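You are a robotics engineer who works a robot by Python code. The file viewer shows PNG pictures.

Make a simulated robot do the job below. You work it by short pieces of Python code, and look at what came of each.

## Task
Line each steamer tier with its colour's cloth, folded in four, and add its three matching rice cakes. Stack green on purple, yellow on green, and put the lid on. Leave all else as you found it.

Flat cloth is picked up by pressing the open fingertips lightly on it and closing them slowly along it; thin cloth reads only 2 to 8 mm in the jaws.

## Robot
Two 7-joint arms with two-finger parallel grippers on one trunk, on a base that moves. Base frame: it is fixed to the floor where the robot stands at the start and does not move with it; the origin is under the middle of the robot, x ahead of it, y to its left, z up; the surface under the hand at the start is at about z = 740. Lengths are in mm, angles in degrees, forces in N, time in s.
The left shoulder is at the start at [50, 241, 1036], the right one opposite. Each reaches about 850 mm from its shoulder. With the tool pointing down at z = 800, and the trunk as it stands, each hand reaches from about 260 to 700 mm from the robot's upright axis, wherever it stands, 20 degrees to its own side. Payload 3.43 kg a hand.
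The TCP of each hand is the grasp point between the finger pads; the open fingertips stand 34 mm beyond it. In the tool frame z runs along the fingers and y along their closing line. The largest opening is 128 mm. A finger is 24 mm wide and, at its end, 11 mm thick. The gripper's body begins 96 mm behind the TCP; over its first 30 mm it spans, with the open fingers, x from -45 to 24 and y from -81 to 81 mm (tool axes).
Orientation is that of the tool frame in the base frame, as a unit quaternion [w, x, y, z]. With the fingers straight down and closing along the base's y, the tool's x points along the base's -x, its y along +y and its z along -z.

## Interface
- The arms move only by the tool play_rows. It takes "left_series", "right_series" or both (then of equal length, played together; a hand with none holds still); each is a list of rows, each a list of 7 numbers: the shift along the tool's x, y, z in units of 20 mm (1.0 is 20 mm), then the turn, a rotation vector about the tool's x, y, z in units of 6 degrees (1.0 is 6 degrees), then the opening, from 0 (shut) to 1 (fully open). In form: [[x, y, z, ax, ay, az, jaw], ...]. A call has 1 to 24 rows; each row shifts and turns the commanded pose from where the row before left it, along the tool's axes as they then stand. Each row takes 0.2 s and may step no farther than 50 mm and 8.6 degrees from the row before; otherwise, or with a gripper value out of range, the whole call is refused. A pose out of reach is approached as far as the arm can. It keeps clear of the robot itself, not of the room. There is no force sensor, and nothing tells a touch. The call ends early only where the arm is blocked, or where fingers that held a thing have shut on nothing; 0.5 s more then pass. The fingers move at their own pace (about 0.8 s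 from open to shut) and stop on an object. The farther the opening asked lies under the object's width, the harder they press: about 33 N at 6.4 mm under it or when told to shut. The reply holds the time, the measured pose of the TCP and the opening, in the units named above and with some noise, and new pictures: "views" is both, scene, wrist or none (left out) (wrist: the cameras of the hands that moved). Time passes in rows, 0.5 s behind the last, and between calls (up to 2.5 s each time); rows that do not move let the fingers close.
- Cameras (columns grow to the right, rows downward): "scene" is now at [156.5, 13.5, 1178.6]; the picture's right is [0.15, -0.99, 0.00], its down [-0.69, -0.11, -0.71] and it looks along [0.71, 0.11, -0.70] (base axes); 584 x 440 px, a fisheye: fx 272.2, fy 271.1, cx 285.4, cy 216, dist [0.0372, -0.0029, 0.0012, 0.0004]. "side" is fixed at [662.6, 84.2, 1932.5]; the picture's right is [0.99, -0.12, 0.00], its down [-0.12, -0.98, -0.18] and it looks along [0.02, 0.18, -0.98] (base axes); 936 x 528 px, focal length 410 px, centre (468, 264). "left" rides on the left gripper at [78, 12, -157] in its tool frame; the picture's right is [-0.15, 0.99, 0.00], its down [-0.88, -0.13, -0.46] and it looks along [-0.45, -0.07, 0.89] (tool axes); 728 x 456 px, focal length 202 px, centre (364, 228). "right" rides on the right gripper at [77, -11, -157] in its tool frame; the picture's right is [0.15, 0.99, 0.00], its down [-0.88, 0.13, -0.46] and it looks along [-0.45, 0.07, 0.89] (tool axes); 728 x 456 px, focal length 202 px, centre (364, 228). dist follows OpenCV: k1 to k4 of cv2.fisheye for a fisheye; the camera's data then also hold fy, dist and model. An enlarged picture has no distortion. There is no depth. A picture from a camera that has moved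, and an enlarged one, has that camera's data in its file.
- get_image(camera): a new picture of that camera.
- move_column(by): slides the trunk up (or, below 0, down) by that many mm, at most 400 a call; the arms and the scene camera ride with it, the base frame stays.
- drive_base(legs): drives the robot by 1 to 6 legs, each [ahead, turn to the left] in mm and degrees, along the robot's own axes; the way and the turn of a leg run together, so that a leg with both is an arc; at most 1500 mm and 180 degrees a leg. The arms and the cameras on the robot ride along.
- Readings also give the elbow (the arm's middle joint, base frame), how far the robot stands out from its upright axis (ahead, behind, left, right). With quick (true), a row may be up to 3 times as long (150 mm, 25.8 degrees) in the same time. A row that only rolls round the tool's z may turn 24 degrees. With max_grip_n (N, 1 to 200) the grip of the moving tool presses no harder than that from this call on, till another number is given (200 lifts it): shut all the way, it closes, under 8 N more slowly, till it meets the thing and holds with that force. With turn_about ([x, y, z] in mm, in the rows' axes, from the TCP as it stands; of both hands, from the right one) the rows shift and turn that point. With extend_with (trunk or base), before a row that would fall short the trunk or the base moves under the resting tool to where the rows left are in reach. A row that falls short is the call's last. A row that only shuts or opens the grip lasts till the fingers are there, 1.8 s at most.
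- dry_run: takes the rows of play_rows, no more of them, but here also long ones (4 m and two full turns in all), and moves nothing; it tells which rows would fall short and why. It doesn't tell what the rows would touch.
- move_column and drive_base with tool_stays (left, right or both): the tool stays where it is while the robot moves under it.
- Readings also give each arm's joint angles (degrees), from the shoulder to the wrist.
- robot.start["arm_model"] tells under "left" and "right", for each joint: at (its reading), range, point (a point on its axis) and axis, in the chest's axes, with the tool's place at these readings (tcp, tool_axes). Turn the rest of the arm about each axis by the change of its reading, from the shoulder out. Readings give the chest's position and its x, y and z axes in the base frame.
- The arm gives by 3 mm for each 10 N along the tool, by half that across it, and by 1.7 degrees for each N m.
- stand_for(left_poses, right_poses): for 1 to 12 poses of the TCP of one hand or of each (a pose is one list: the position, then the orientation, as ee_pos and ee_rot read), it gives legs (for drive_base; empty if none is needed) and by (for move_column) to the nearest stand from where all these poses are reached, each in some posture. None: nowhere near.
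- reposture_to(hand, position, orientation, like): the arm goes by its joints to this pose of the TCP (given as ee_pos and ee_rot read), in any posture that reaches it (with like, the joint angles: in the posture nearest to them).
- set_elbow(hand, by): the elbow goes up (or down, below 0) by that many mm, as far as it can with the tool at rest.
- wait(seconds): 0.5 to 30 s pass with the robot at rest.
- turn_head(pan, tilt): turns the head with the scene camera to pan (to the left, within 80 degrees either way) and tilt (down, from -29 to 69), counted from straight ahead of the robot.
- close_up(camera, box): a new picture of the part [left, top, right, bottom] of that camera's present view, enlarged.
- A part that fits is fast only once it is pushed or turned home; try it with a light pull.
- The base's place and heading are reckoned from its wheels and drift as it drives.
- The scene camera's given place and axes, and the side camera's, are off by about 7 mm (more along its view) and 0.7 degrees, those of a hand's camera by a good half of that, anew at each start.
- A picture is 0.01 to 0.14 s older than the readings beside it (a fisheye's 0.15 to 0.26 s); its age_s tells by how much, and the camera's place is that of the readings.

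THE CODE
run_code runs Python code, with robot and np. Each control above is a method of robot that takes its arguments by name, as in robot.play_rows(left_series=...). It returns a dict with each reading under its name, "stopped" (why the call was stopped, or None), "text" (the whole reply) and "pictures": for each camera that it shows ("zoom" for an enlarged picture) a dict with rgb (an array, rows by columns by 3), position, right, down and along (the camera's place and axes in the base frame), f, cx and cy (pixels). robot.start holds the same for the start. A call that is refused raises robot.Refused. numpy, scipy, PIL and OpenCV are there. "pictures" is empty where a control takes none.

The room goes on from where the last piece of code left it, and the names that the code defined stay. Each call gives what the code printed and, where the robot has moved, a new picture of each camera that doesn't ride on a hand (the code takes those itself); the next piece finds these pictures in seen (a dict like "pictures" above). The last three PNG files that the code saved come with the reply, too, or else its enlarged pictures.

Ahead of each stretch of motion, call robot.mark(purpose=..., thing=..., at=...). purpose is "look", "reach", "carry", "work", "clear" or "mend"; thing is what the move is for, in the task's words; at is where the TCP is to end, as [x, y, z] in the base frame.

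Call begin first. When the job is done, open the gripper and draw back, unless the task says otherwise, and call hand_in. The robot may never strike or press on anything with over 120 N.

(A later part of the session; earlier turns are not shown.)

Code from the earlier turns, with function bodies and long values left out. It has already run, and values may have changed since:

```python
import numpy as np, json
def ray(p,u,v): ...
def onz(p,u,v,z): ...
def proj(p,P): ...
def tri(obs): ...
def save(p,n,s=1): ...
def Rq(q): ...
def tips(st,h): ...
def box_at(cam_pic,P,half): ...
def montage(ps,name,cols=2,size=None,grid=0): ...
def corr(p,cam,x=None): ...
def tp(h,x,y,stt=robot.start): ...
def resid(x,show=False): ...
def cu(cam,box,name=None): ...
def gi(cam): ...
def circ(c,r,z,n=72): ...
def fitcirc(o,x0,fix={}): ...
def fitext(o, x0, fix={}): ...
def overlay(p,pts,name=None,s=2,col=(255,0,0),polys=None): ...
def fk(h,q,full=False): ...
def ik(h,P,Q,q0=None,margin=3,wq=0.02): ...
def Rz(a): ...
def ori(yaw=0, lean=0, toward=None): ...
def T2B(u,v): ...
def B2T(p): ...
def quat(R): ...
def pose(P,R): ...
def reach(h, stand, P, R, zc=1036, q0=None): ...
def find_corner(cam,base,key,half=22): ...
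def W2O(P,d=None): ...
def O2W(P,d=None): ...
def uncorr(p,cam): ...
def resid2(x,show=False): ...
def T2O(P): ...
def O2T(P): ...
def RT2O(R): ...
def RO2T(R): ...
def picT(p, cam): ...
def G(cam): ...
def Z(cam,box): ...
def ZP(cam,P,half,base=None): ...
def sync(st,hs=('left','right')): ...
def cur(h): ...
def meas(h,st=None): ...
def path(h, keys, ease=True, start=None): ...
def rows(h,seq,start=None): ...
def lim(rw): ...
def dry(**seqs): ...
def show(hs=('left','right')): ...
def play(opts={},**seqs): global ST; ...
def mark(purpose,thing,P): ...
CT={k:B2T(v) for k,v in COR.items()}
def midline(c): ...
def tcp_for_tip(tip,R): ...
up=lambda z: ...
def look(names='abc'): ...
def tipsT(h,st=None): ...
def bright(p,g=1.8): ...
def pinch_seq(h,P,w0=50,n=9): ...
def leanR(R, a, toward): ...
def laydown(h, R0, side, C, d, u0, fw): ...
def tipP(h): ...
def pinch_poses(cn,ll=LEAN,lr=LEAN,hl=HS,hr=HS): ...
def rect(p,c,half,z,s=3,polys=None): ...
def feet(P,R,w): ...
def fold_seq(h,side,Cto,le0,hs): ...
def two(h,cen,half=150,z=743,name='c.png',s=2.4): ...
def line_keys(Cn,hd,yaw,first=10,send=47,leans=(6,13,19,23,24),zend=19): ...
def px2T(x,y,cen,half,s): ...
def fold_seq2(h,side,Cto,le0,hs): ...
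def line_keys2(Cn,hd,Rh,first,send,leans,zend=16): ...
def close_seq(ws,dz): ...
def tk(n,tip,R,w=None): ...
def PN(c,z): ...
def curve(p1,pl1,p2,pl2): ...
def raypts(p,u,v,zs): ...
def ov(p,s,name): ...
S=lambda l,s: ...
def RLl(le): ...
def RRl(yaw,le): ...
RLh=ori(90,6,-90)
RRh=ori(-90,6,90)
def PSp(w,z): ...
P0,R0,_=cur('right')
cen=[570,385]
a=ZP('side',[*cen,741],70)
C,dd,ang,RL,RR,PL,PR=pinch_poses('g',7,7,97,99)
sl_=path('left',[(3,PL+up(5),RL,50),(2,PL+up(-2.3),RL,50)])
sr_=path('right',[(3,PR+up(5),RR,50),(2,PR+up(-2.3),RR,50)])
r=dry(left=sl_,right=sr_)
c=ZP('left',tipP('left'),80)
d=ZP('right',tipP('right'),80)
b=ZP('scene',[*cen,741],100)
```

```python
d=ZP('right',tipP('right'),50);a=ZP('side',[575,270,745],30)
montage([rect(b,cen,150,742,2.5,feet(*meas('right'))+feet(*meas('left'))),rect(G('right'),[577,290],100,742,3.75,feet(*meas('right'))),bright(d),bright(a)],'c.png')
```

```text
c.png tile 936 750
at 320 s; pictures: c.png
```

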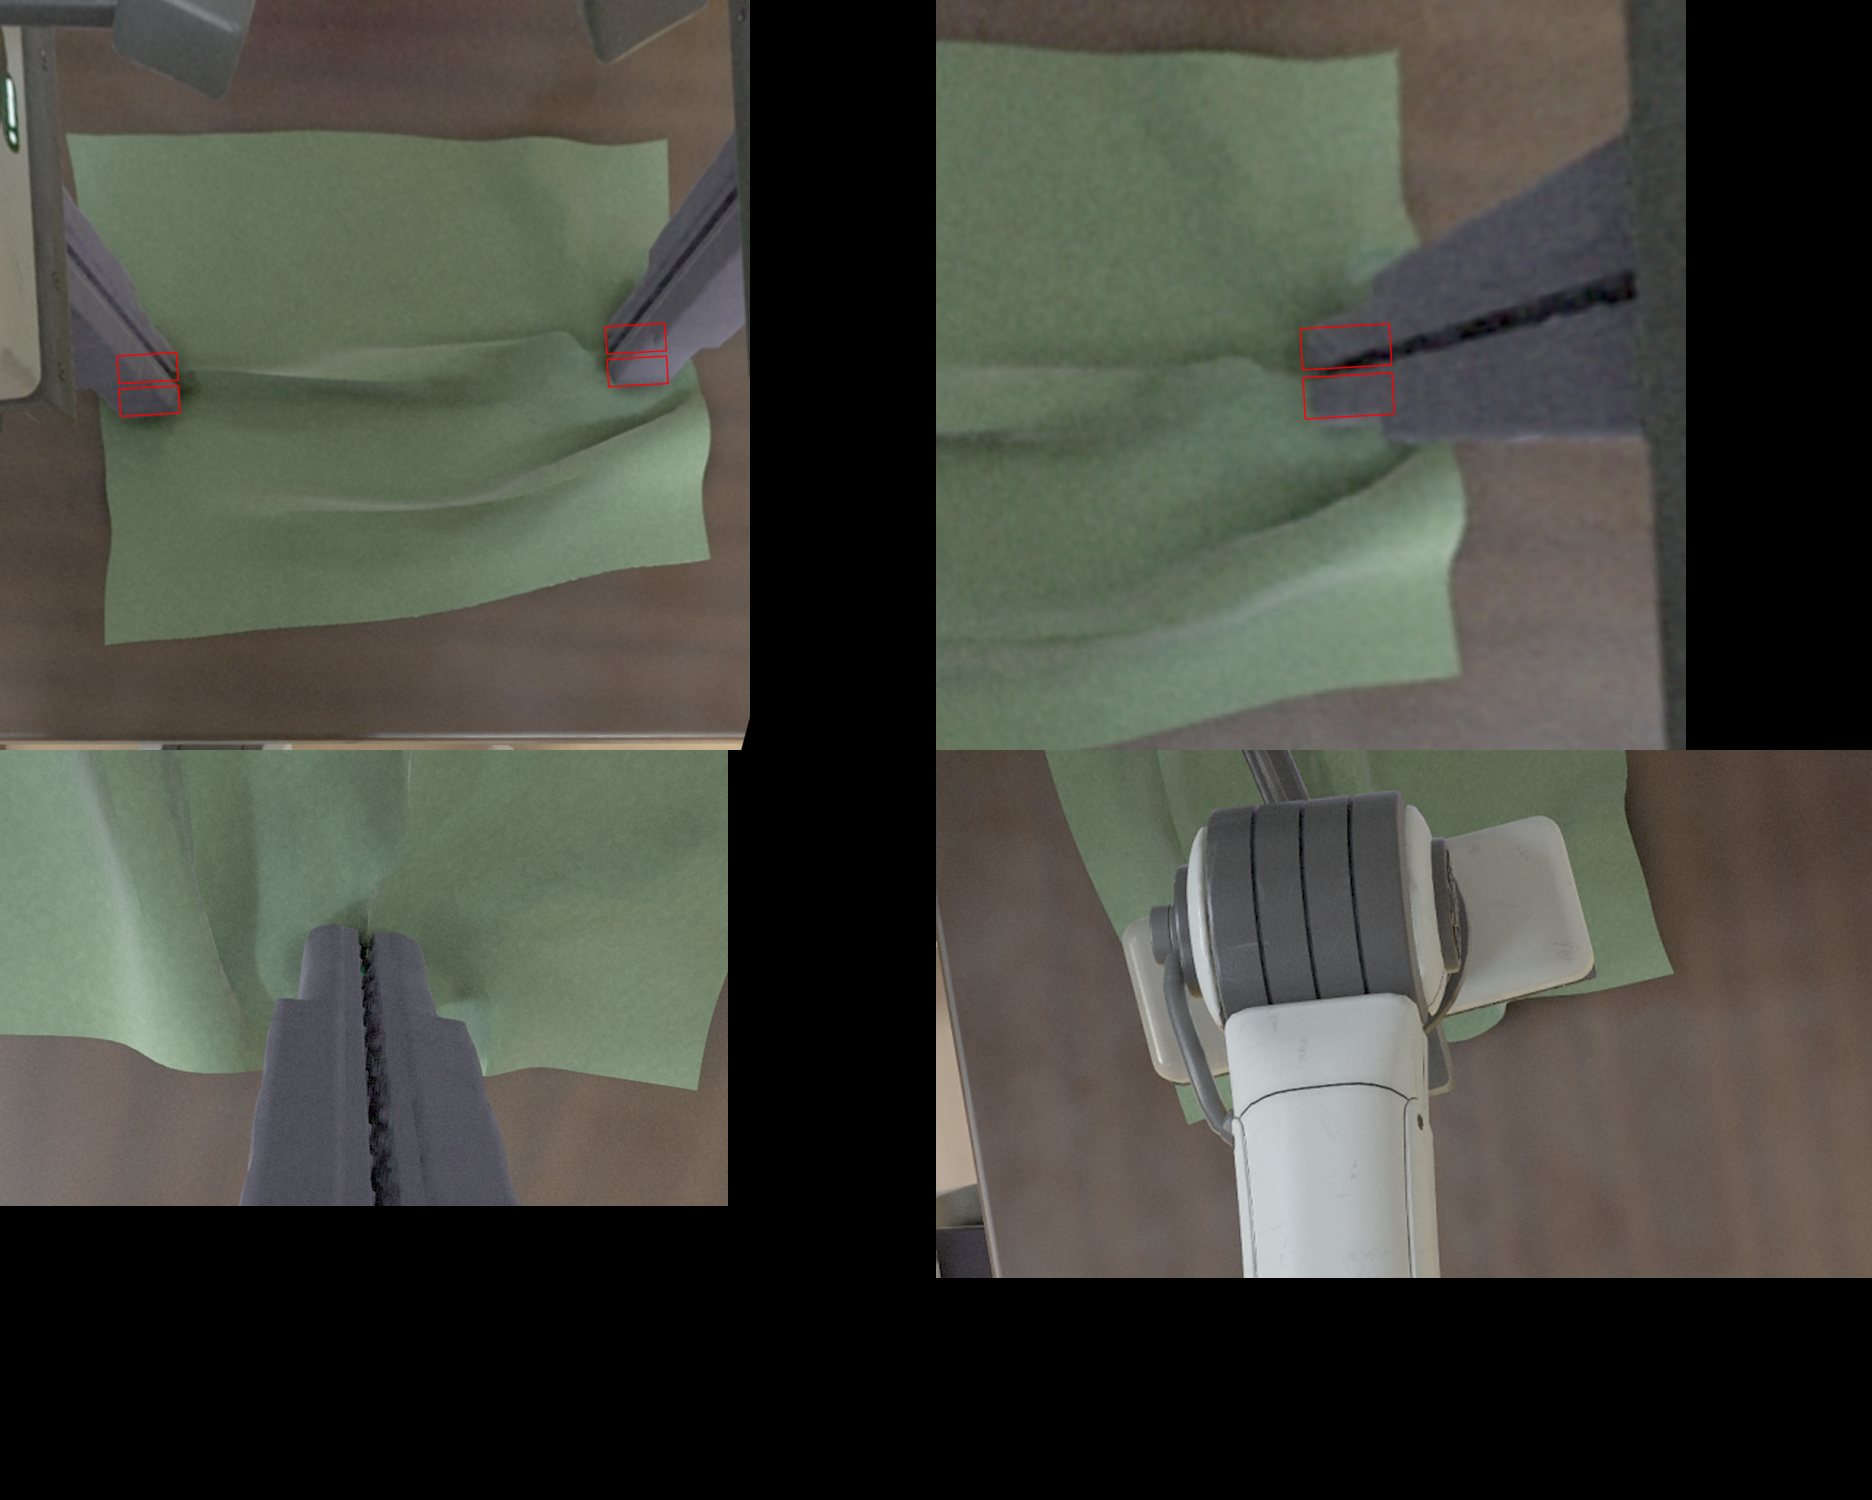

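```python
fl_=fold_seq2('left',1,np.array([538.,385]),7,100);fr_=fold_seq2('right',-1,np.array([538.,385]),7,100)
ok=play(left=fl_[:4],right=fr_[:4])
c=ZP('left',tipP('left'),80);d=ZP('right',tipP('right'),80);b=ZP('scene',[*cen,741],100)
montage([bright(c),bright(d),bright(b)],'c.png')
```

```text
NOTE ["left joints allow a turn about the tool's z of: [170.0, -170.0]", "right joints allow a turn about the tool's z of: [180.0, -160.0]"]
left T [562.7 481.2 819.6] err [0.45, 0.71, 0.36] rot err [-0.2 -0.2 -0. ] w 2.1 q [110.3, 41.7, -106.9, 133.6, -81.8, 70.3, 4.6] elbow [ 546.  805. 1116.]
right T [572.6 275.6 819.7] err [-0.31, -0.45, 0.46] rot err [0.2 0.1 0. ] w 2.1 q [103.3, 38.8, -100.2, 127.2, -81.6, 75.3, -8.9] elbow [ 528.  -48. 1091.]
t 321.7 base [224.3, 394.2, 2.9] chest z 1036.4
c.png tile 728 584
at 322 s; pictures: scene, side, c.png
```

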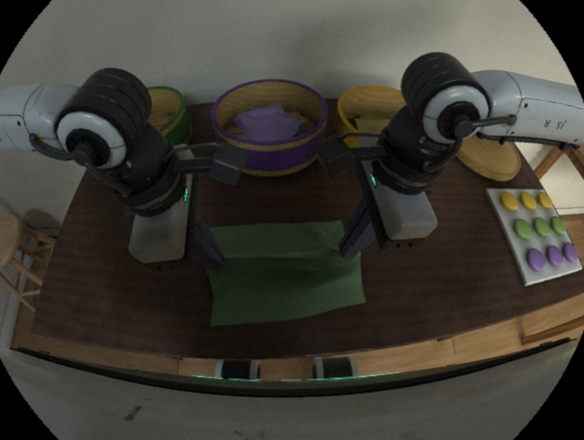

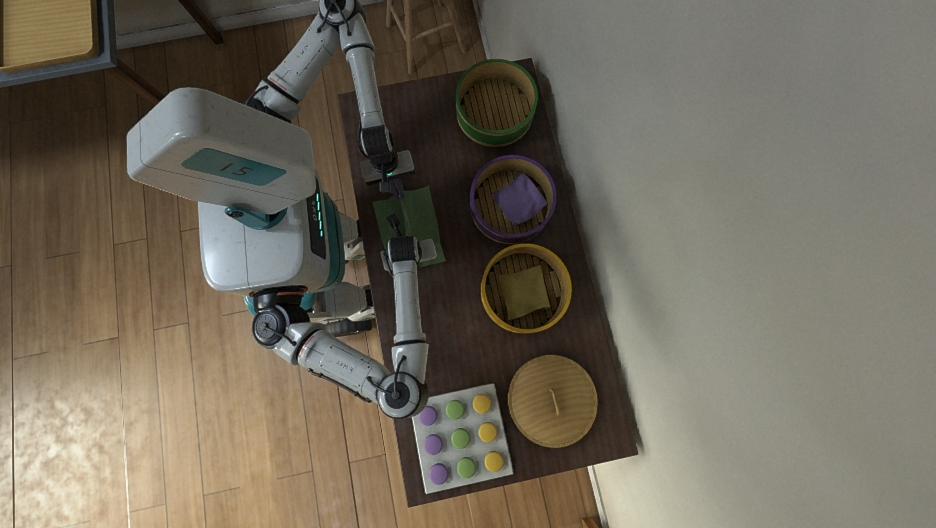

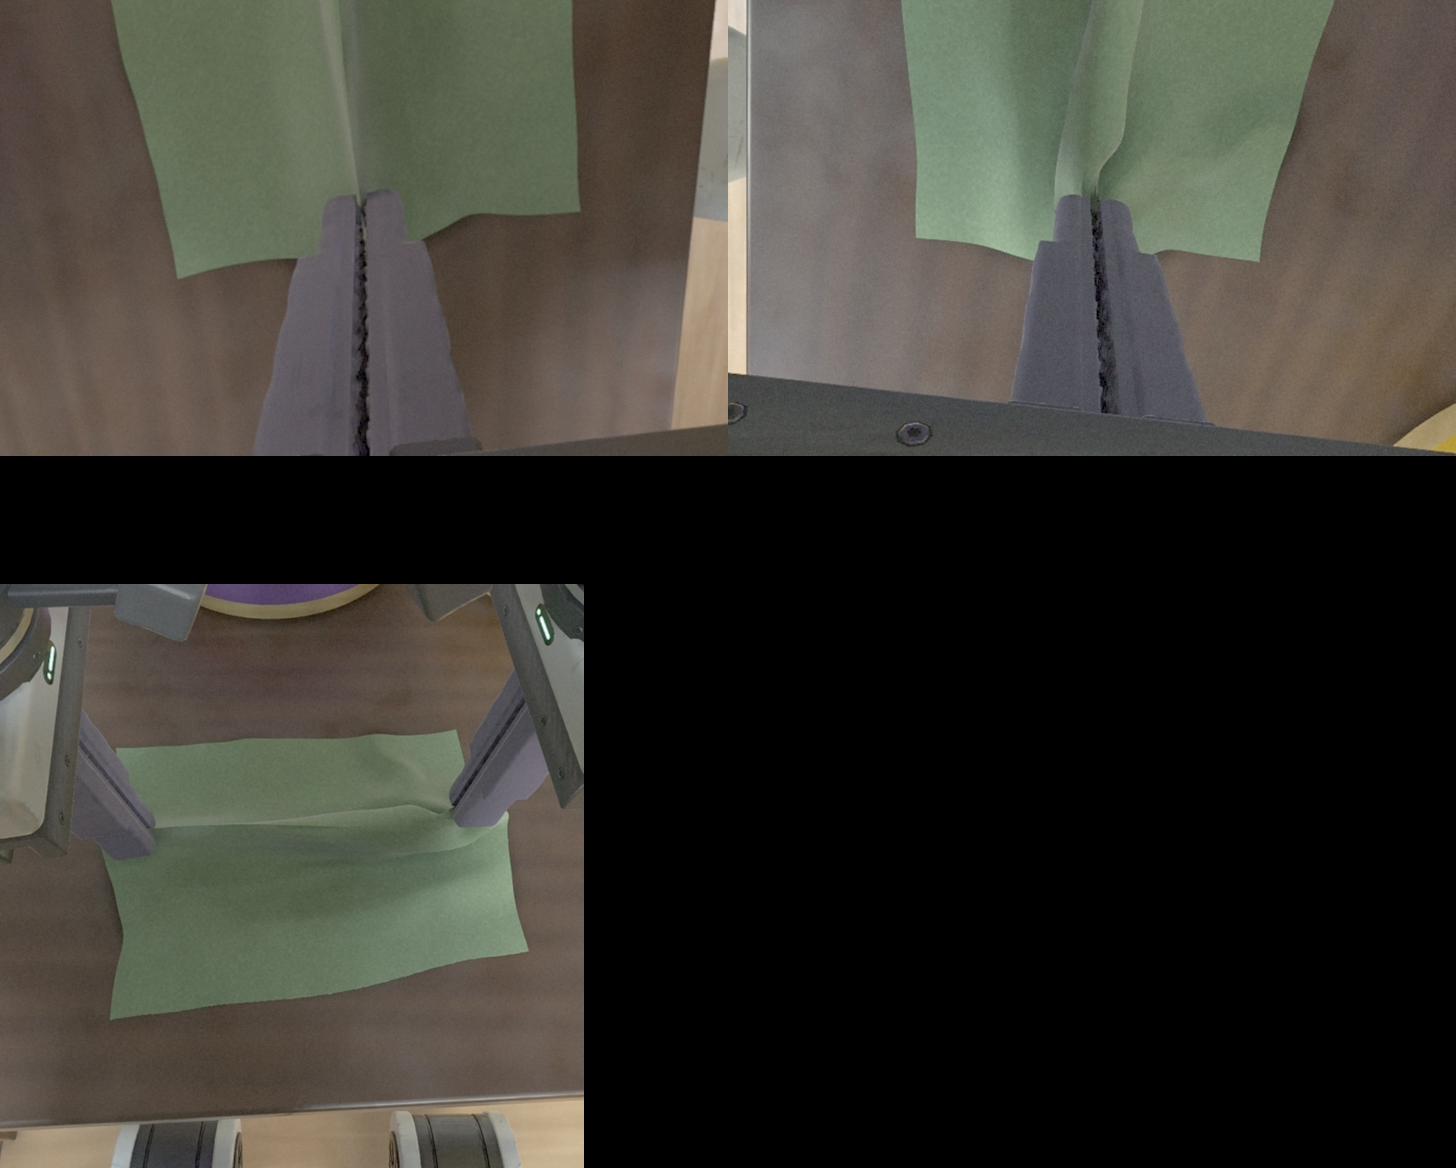

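```python
ok=play(left=fl_[4:12],right=fr_[4:12])
c=ZP('left',tipP('left')-up(60),90);d=ZP('right',tipP('right')-up(60),90);b=ZP('scene',[540,385,790],100)
montage([bright(c),bright(d),bright(b)],'c.png')
```

```text
NOTE ["left joints allow a turn about the tool's z of: [180.0, -210.0]", "right joints allow a turn about the tool's z of: [220.0, -170.0]"]
left T [538.2 489.9 891.9] err [0.22, 0.74, 0.49] rot err [-0.1  0.   0.1] w 2.1 q [119.3, 44.8, -98.7, 135.4, -66.8, 77.1, 0.4] elbow [ 521.  818. 1148.]
right T [538.2 280.8 891.7] err [0.19, -0.05, 0.29] rot err [-0.   0.2  0.1] w 2.1 q [112.6, 38.9, -92.7, 131.1, -68.9, 80.2, -1.2] elbow [ 514.  -48. 1133.]
t 323.4 base [224.3, 394.2, 2.9] chest z 1036.4
c.png tile 728 584
at 324 s; pictures: scene, side, c.png
```

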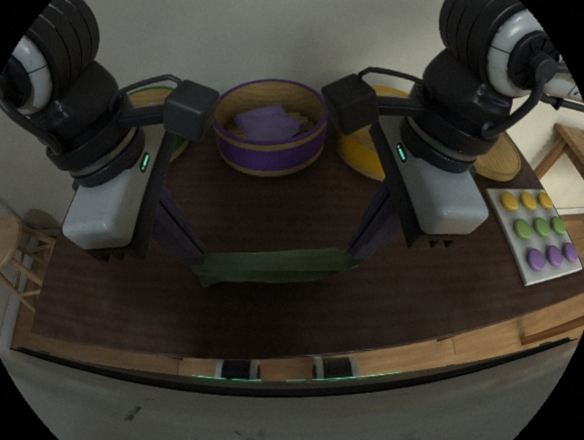

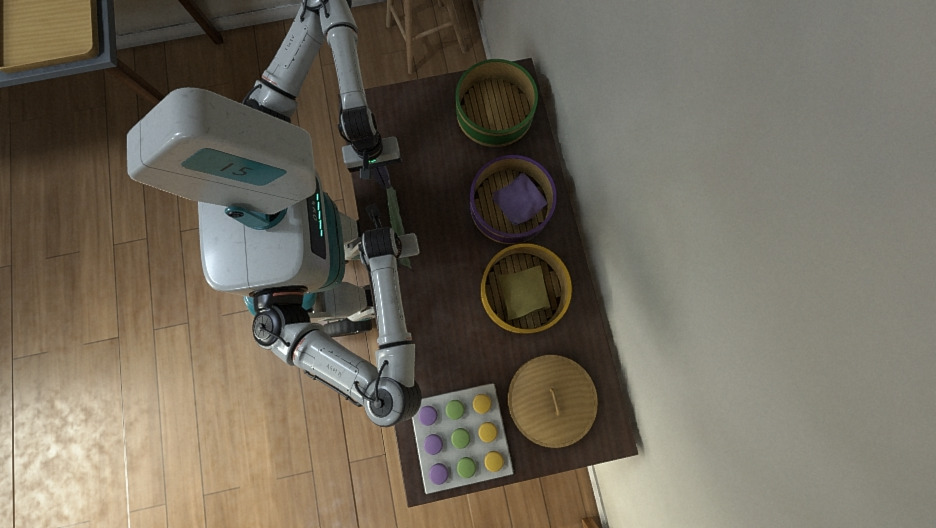

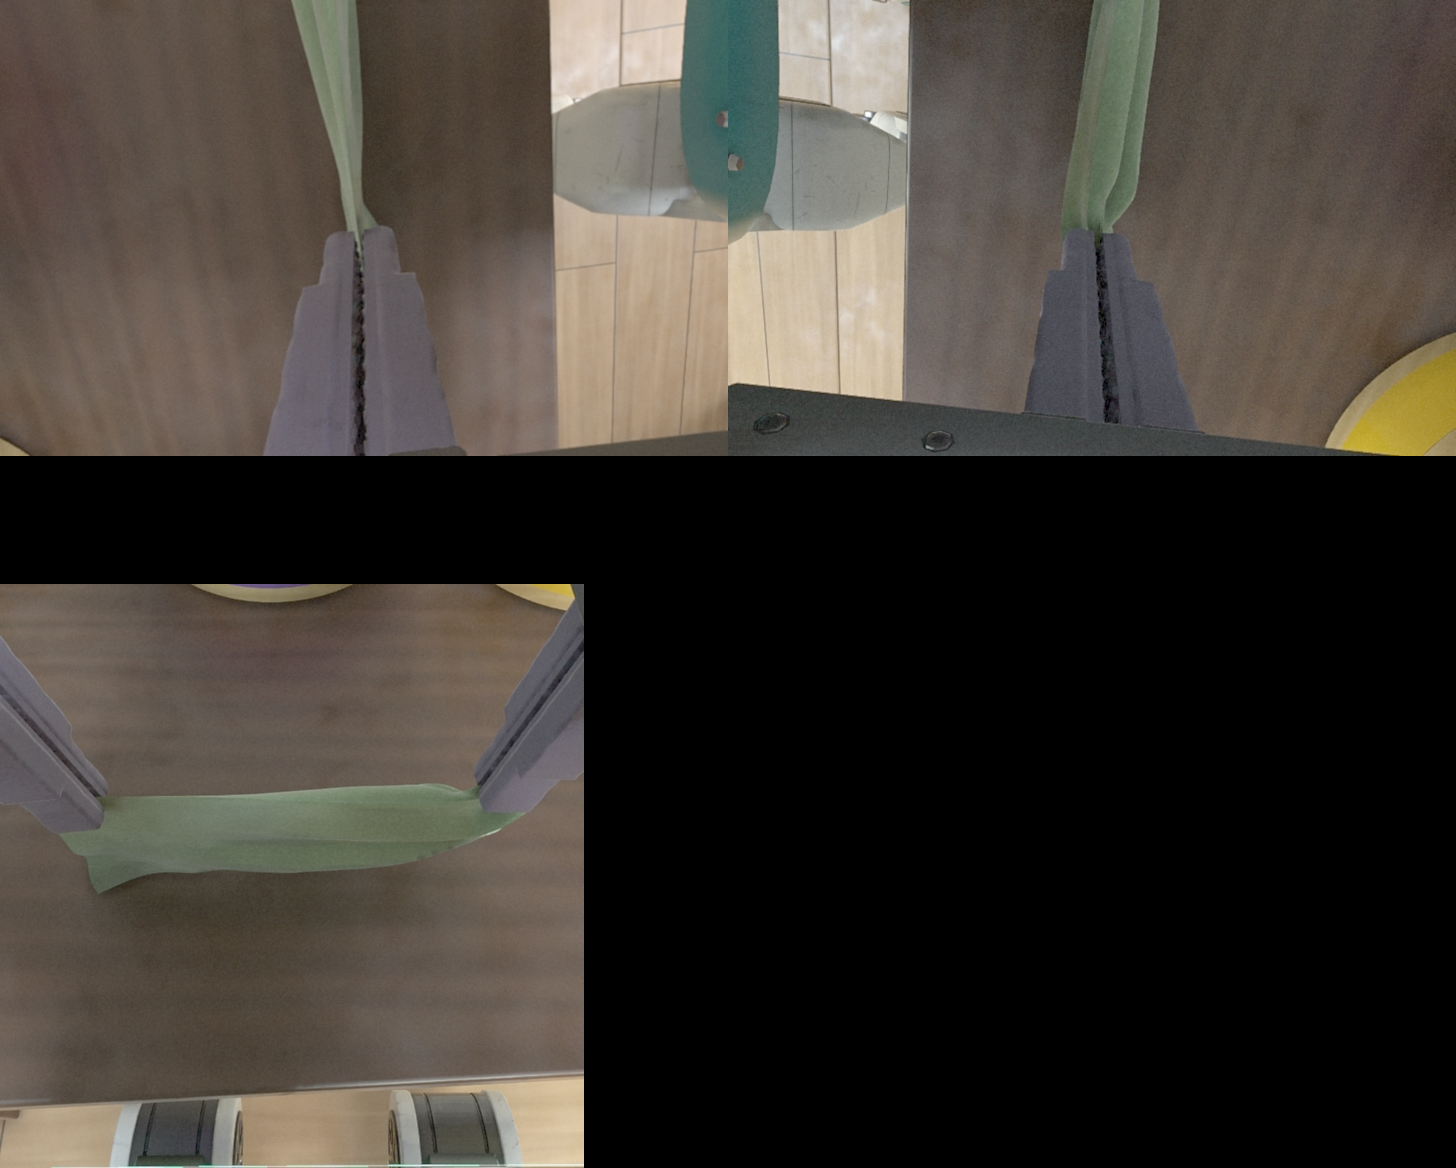

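```python
mark('work','green cloth',fl_[-1][0])
ok=play(left=fl_[12:],right=fr_[12:])
cen=[610,385]
a=ZP('side',[*cen,741],60);b=ZP('scene',[*cen,741],100);c=G('left');d=G('right')
montage([rect(a,cen,150,742,2.5),rect(b,cen,150,742,2.5),rect(c,cen,150,742,2.5),rect(d,cen,150,742,2.5)],'c.png')
```

```text
NOTE ["left joints allow a turn about the tool's z of: [140.0, -220.0]", "right joints allow a turn about the tool's z of: [230.0, -140.0]"]
left T [679.1 489.1 786.8] err [0.41, -0.06, -0.46] rot err [-0.2  0.3 -0.2] w 2.1 q [98.6, 33.4, -106.2, 93.6, -66.4, 79.8, -31.4] elbow [ 580.  765. 1072.]
right T [679.  280.3 788.1] err [0.31, -0.54, 0.84] rot err [0.2 0.1 0.1] w 2.1 q [94.1, 26.5, -99.8, 87.9, -69.4, 84.2, -32.7] elbow [ 567.    9. 1054.]
t 327.2 base [224.3, 394.2, 2.9] chest z 1036.6
c.png tile 750 750
at 327 s; pictures: scene, side, c.png
```

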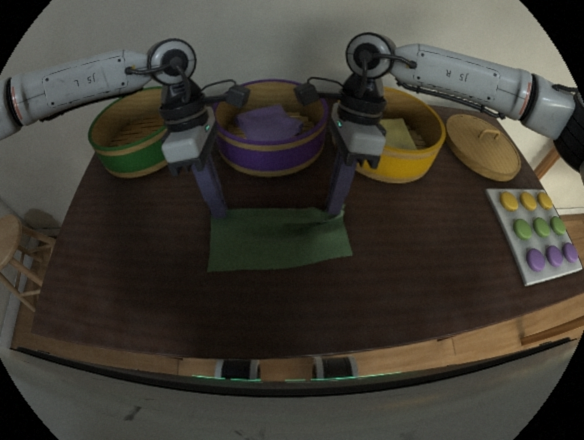

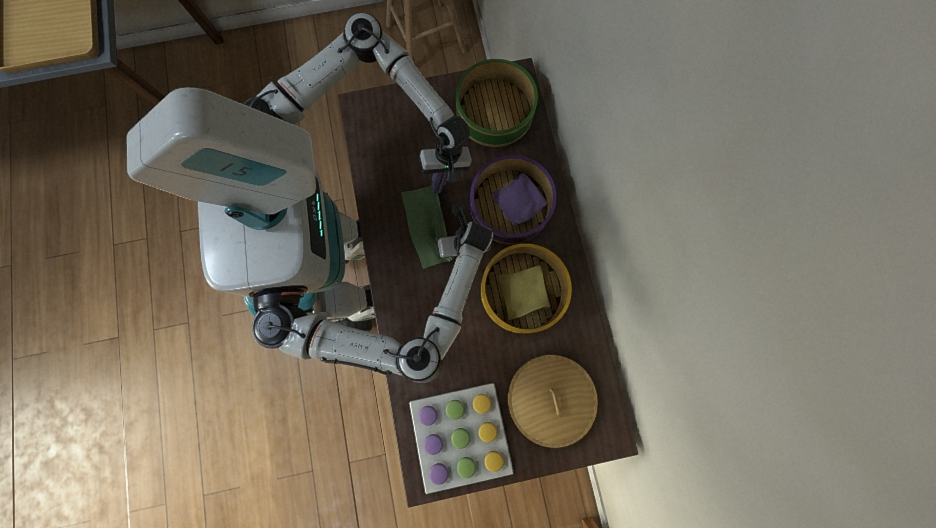

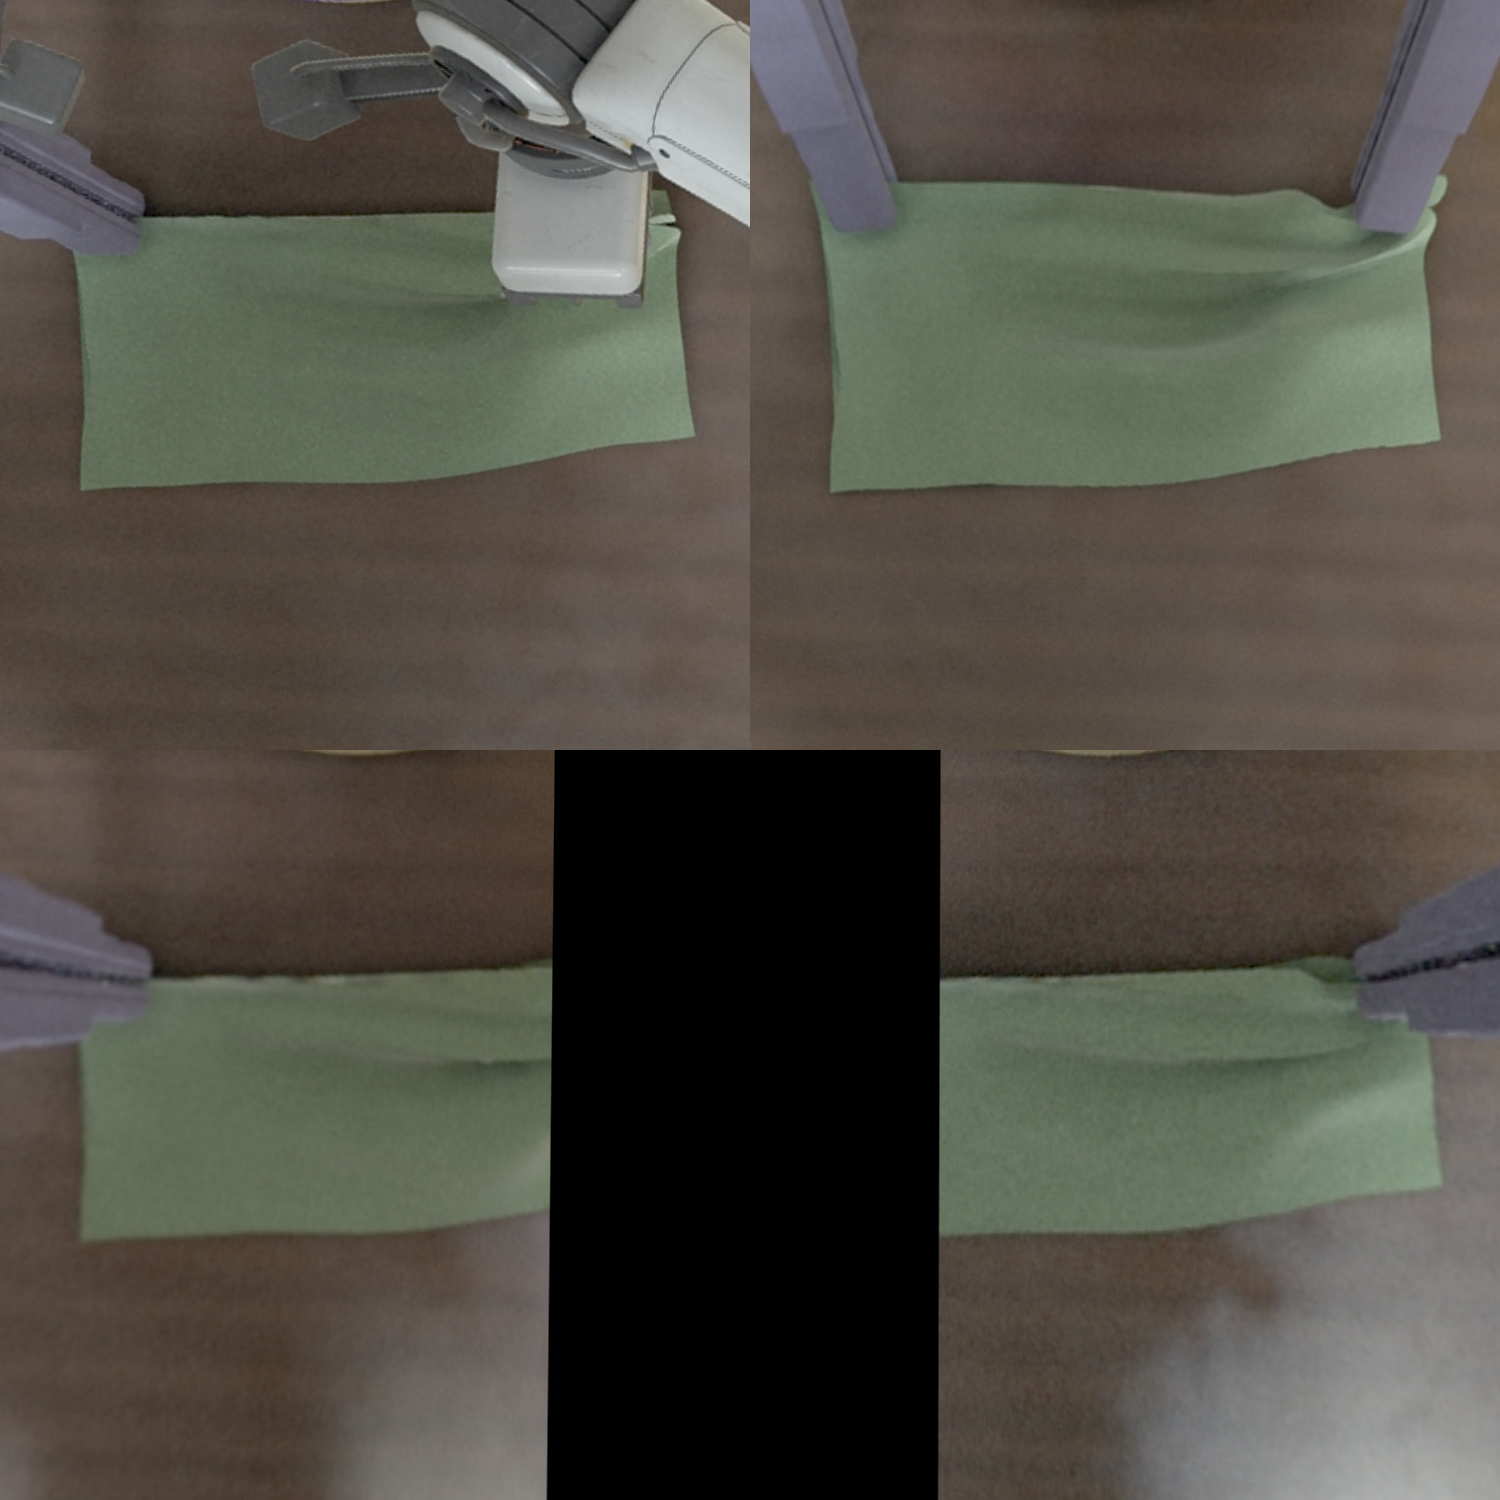

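```python
PL,RL_,_=cur('left');PR,RR_,_=cur('right')
RS=ori(180,6,0)
sl_=path('left',[(3,PL+[10,0,5],RL_,36),(4,PL+[10,0,55],RL_,44),(15,tcp_for_tip([605,385,805],RS),RS,48)])
sr_=path('right',[(3,PR+[10,0,5],RR_,36),(4,PR+[8,-8,58],RR_,44),(15,[610,20,890],ori(-90,0),62)])
r=dry(left=sl_,right=sr_)
mark('clear','green cloth',sl_[-1][0])
if 'every row is in reach' in r['text']:
    ok=play(left=sl_[:7],right=sr_[:7])
    mark('reach','green cloth',sl_[-1][0])
    ok=play(left=sl_[7:],right=sr_[7:])
    cen=[615,385]
    a=ZP('side',[*cen,741],60);b=ZP('scene',[*cen,741],100);c=G('left')
    montage([rect(a,cen,150,742,3),rect(b,cen,150,742,3),rect(c,cen,150,742,3)],'c.png')
```

```text
left 22 rows, max step (np.float64(17.0), np.float64(8.5))
right 22 rows, max step (np.float64(24.0), np.float64(1.5))
every row is in reach
NOTE ["left joints allow a turn about the tool's z of: [140.0, -220.0]", "right joints allow a turn about the tool's z of: [230.0, -140.0]"]
left T [689.7 490.  842.4] err [0.94, 0.88, 0.14] rot err [0.2 0.1 0. ] w 44.0 q [103.4, 32.8, -103.0, 90.8, -62.4, 86.5, -31.7] elbow [ 578.  763. 1094.]
right T [687.  272.2 845.6] err [0.29, -0.7, 0.34] rot err [-0.2 -0.1 -0. ] w 44.2 q [100.0, 26.9, -97.9, 86.0, -64.6, 90.0, -33.5] elbow [ 563.    7. 1083.]
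t 328.9 base [224.3, 394.2, 2.9] chest z 1035.9
NOTE ["left joints allow a turn about the tool's z of: [270.0, -120.0]", "right joints allow a turn about the tool's z of: [220.0, -120.0]"]
left T [601.8 386.1 839.1] err [0.35, 1.13, 0.29] rot err [-0.2 -0.3  0. ] w 47.0 q [122.9, 12.6, -113.5, 115.4, -71.9, 64.7, 95.7] elbow [ 571.  662. 1196.]
right T [610.5  19.2 890.5] err [0.46, -0.8, 0.5] rot err [ 0.2 -0.  -0.3] w 61.1 q [111.4, 74.2, -96.8, 115.9, -78.6, 99.8, -49.8] elbow [ 372. -155. 1071.]
t 332.4 base [224.3, 394.2, 2.9] chest z 1035.7
c.png tile 900 900
at 332 s; pictures: scene, side, c.png
```

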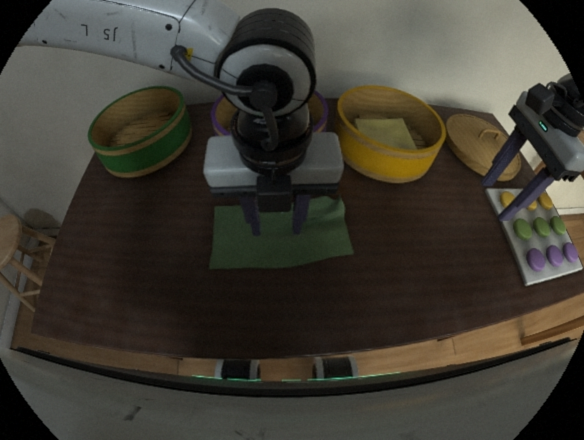

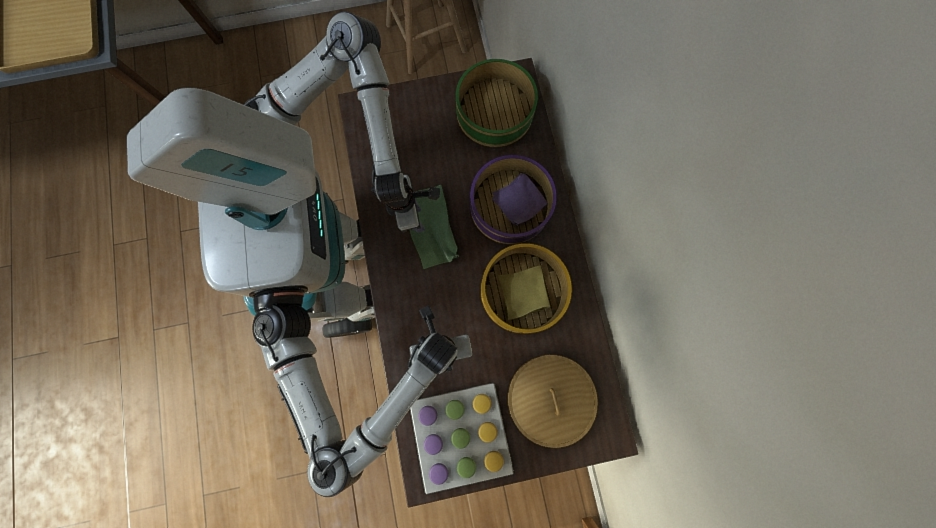

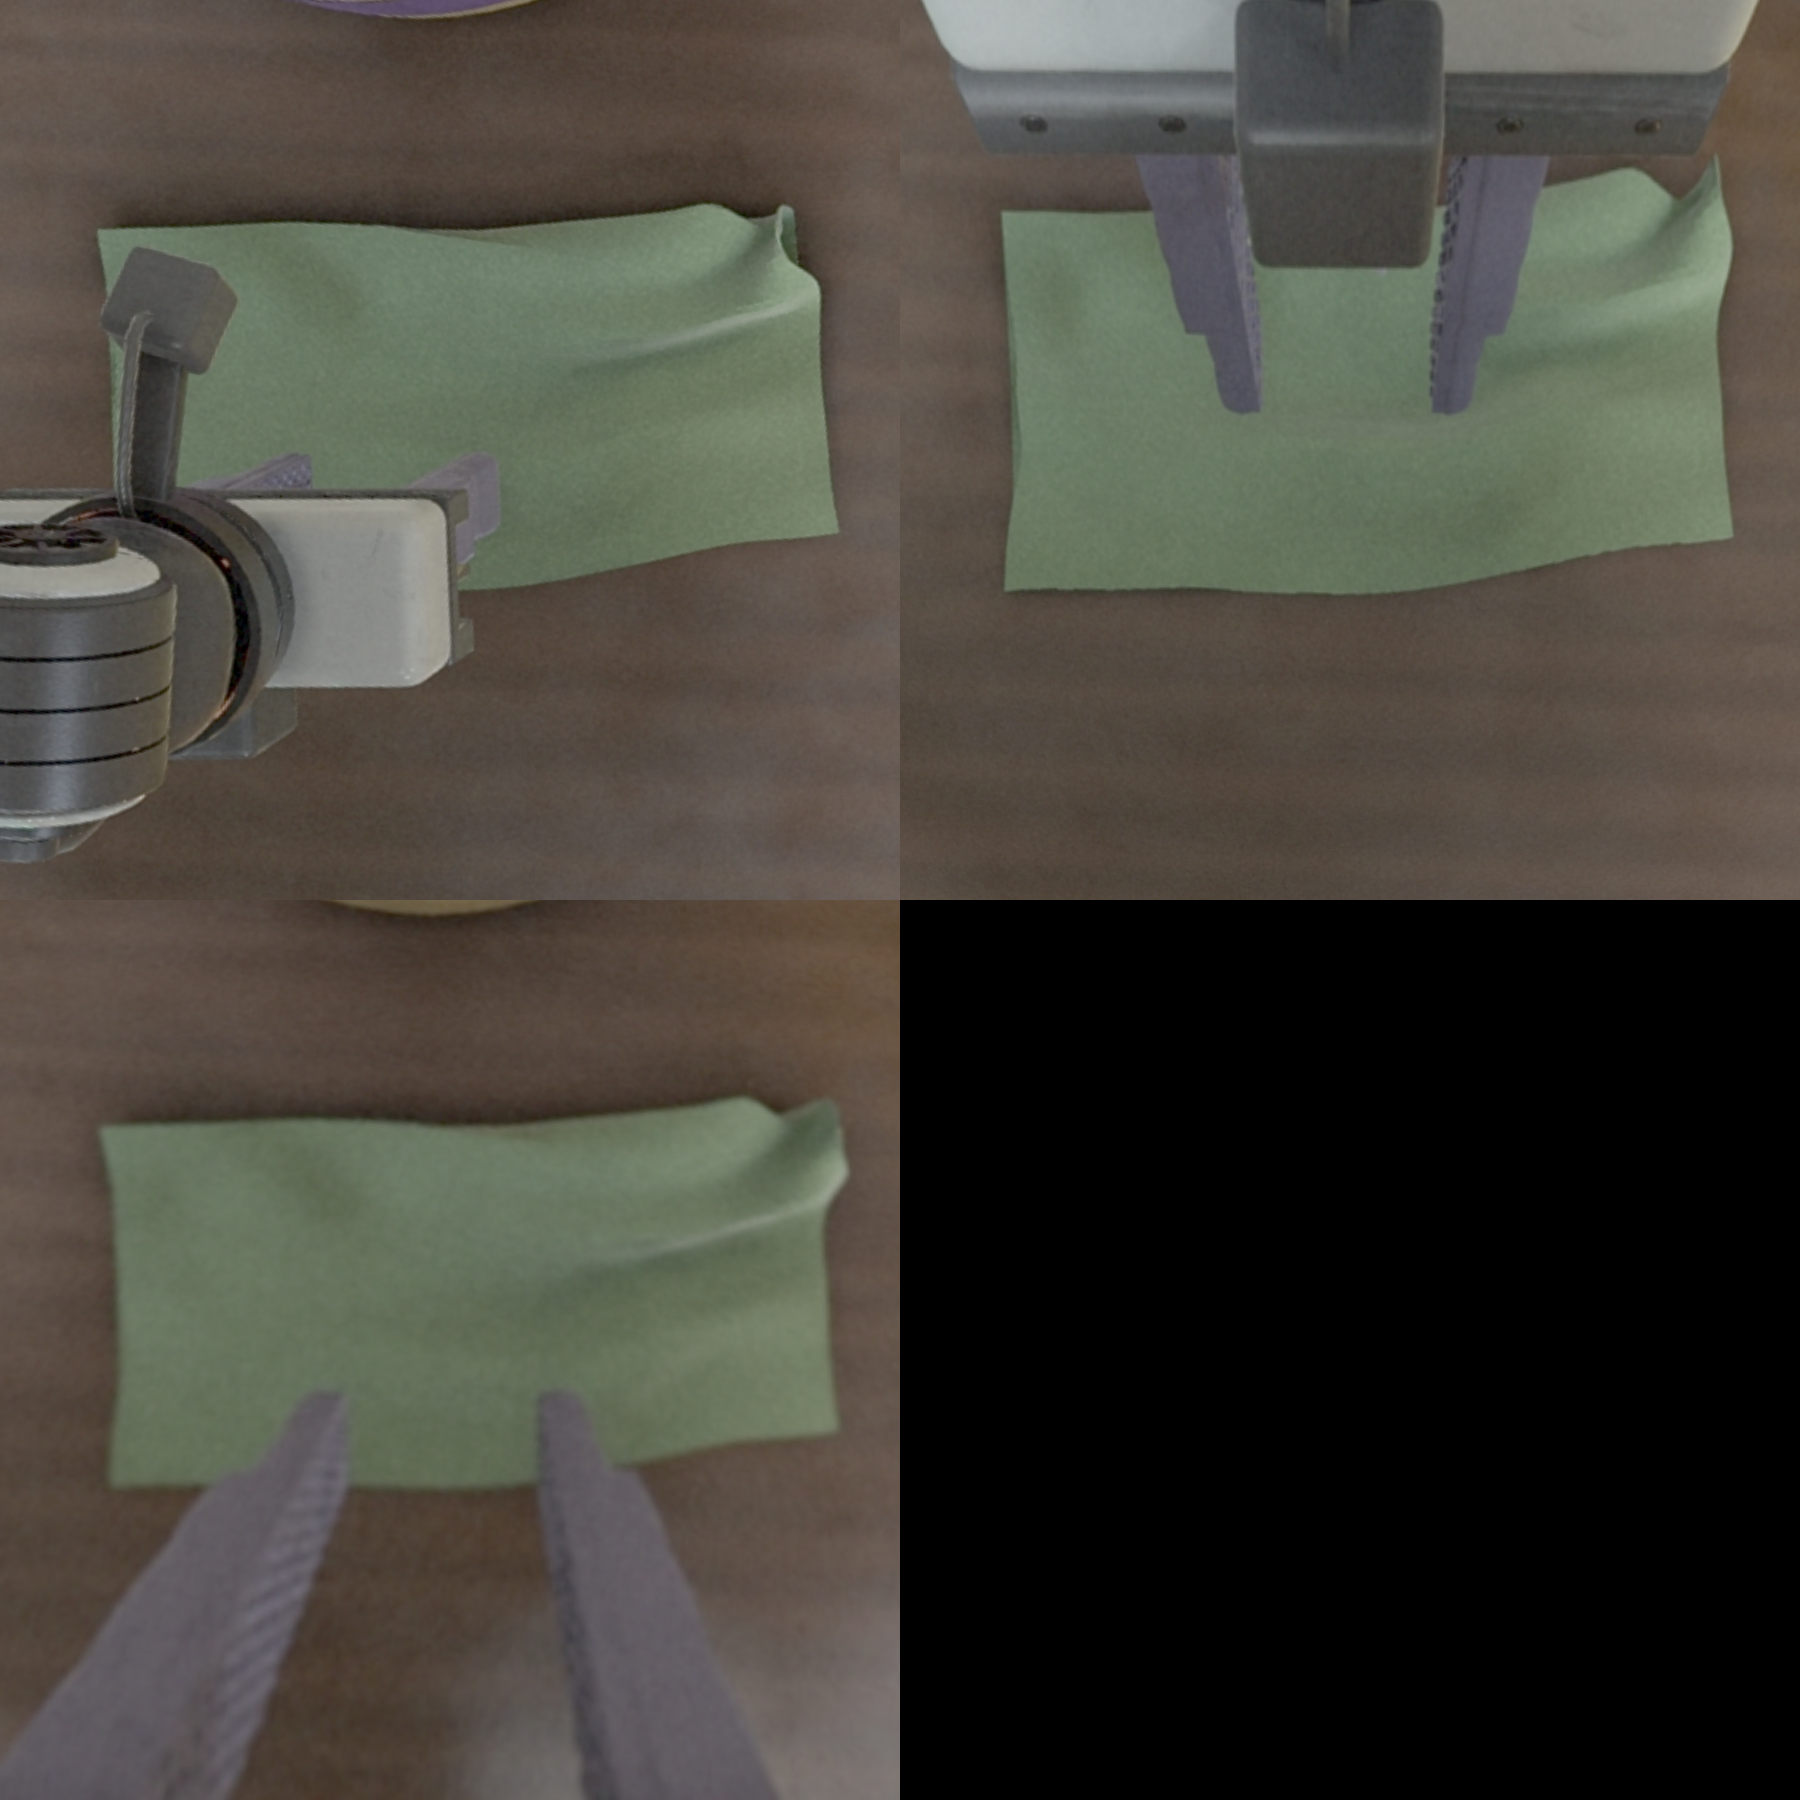

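```python
RS=ori(181.5,6,1.5);PS=tcp_for_tip([616,378.5,743.15],RS)
mark('reach','green cloth',PS)
s1=path('left',[(4,PS+up(5),RS,48),(2,PS+up(-2.6),RS,48),(1,None,None,None)])
ok=play(left=s1)
P,R,w=meas('left');e0=P-cur('left')[0];print(e0)
if 1.5<e0[2]<3.8:
    mark('work','green cloth',PS)
    ok=play(left=[(PS+up(-2.6),RS,w) for w in (44,40,36,32,28,24,20,16)])
a=ZP('side',[*cen,741],60);b=ZP('scene',[*cen,741],100);c=ZP('left',tipP('left'),110)
montage([rect(a,cen,150,742,3),rect(b,cen,150,742,3),bright(c),bright(ZP('scene',[590,378,745],40))],'c.png')
```

```text
NOTE ["left joints allow a turn about the tool's z of: [270.0, -90.0]"]
left T [613.2 379.2 776.6] err [0.76, 0.75, 2.24] rot err [-0.1  0.  -0.2] w 47.0 q [116.6, 7.9, -120.1, 112.2, -79.0, 58.5, 99.3] elbow [ 589.  636. 1166.]
t 333.8 base [224.3, 394.2, 2.9] chest z 1036.2
[0.8 0.8 2.2]
NOTE ["left joints allow a turn about the tool's z of: [270.0, -90.0]"]
left T [613.2 379.1 776.6] err [0.75, 0.65, 2.24] rot err [-0.2 -0.1 -0.1] w 15.8 q [116.6, 8.0, -120.0, 112.3, -79.1, 58.4, 99.6] elbow [ 590.  637. 1166.]
t 337.4 base [224.3, 394.2, 2.9] chest z 1036.0
c.png tile 900 900
at 337 s; pictures: scene, side, c.png
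```

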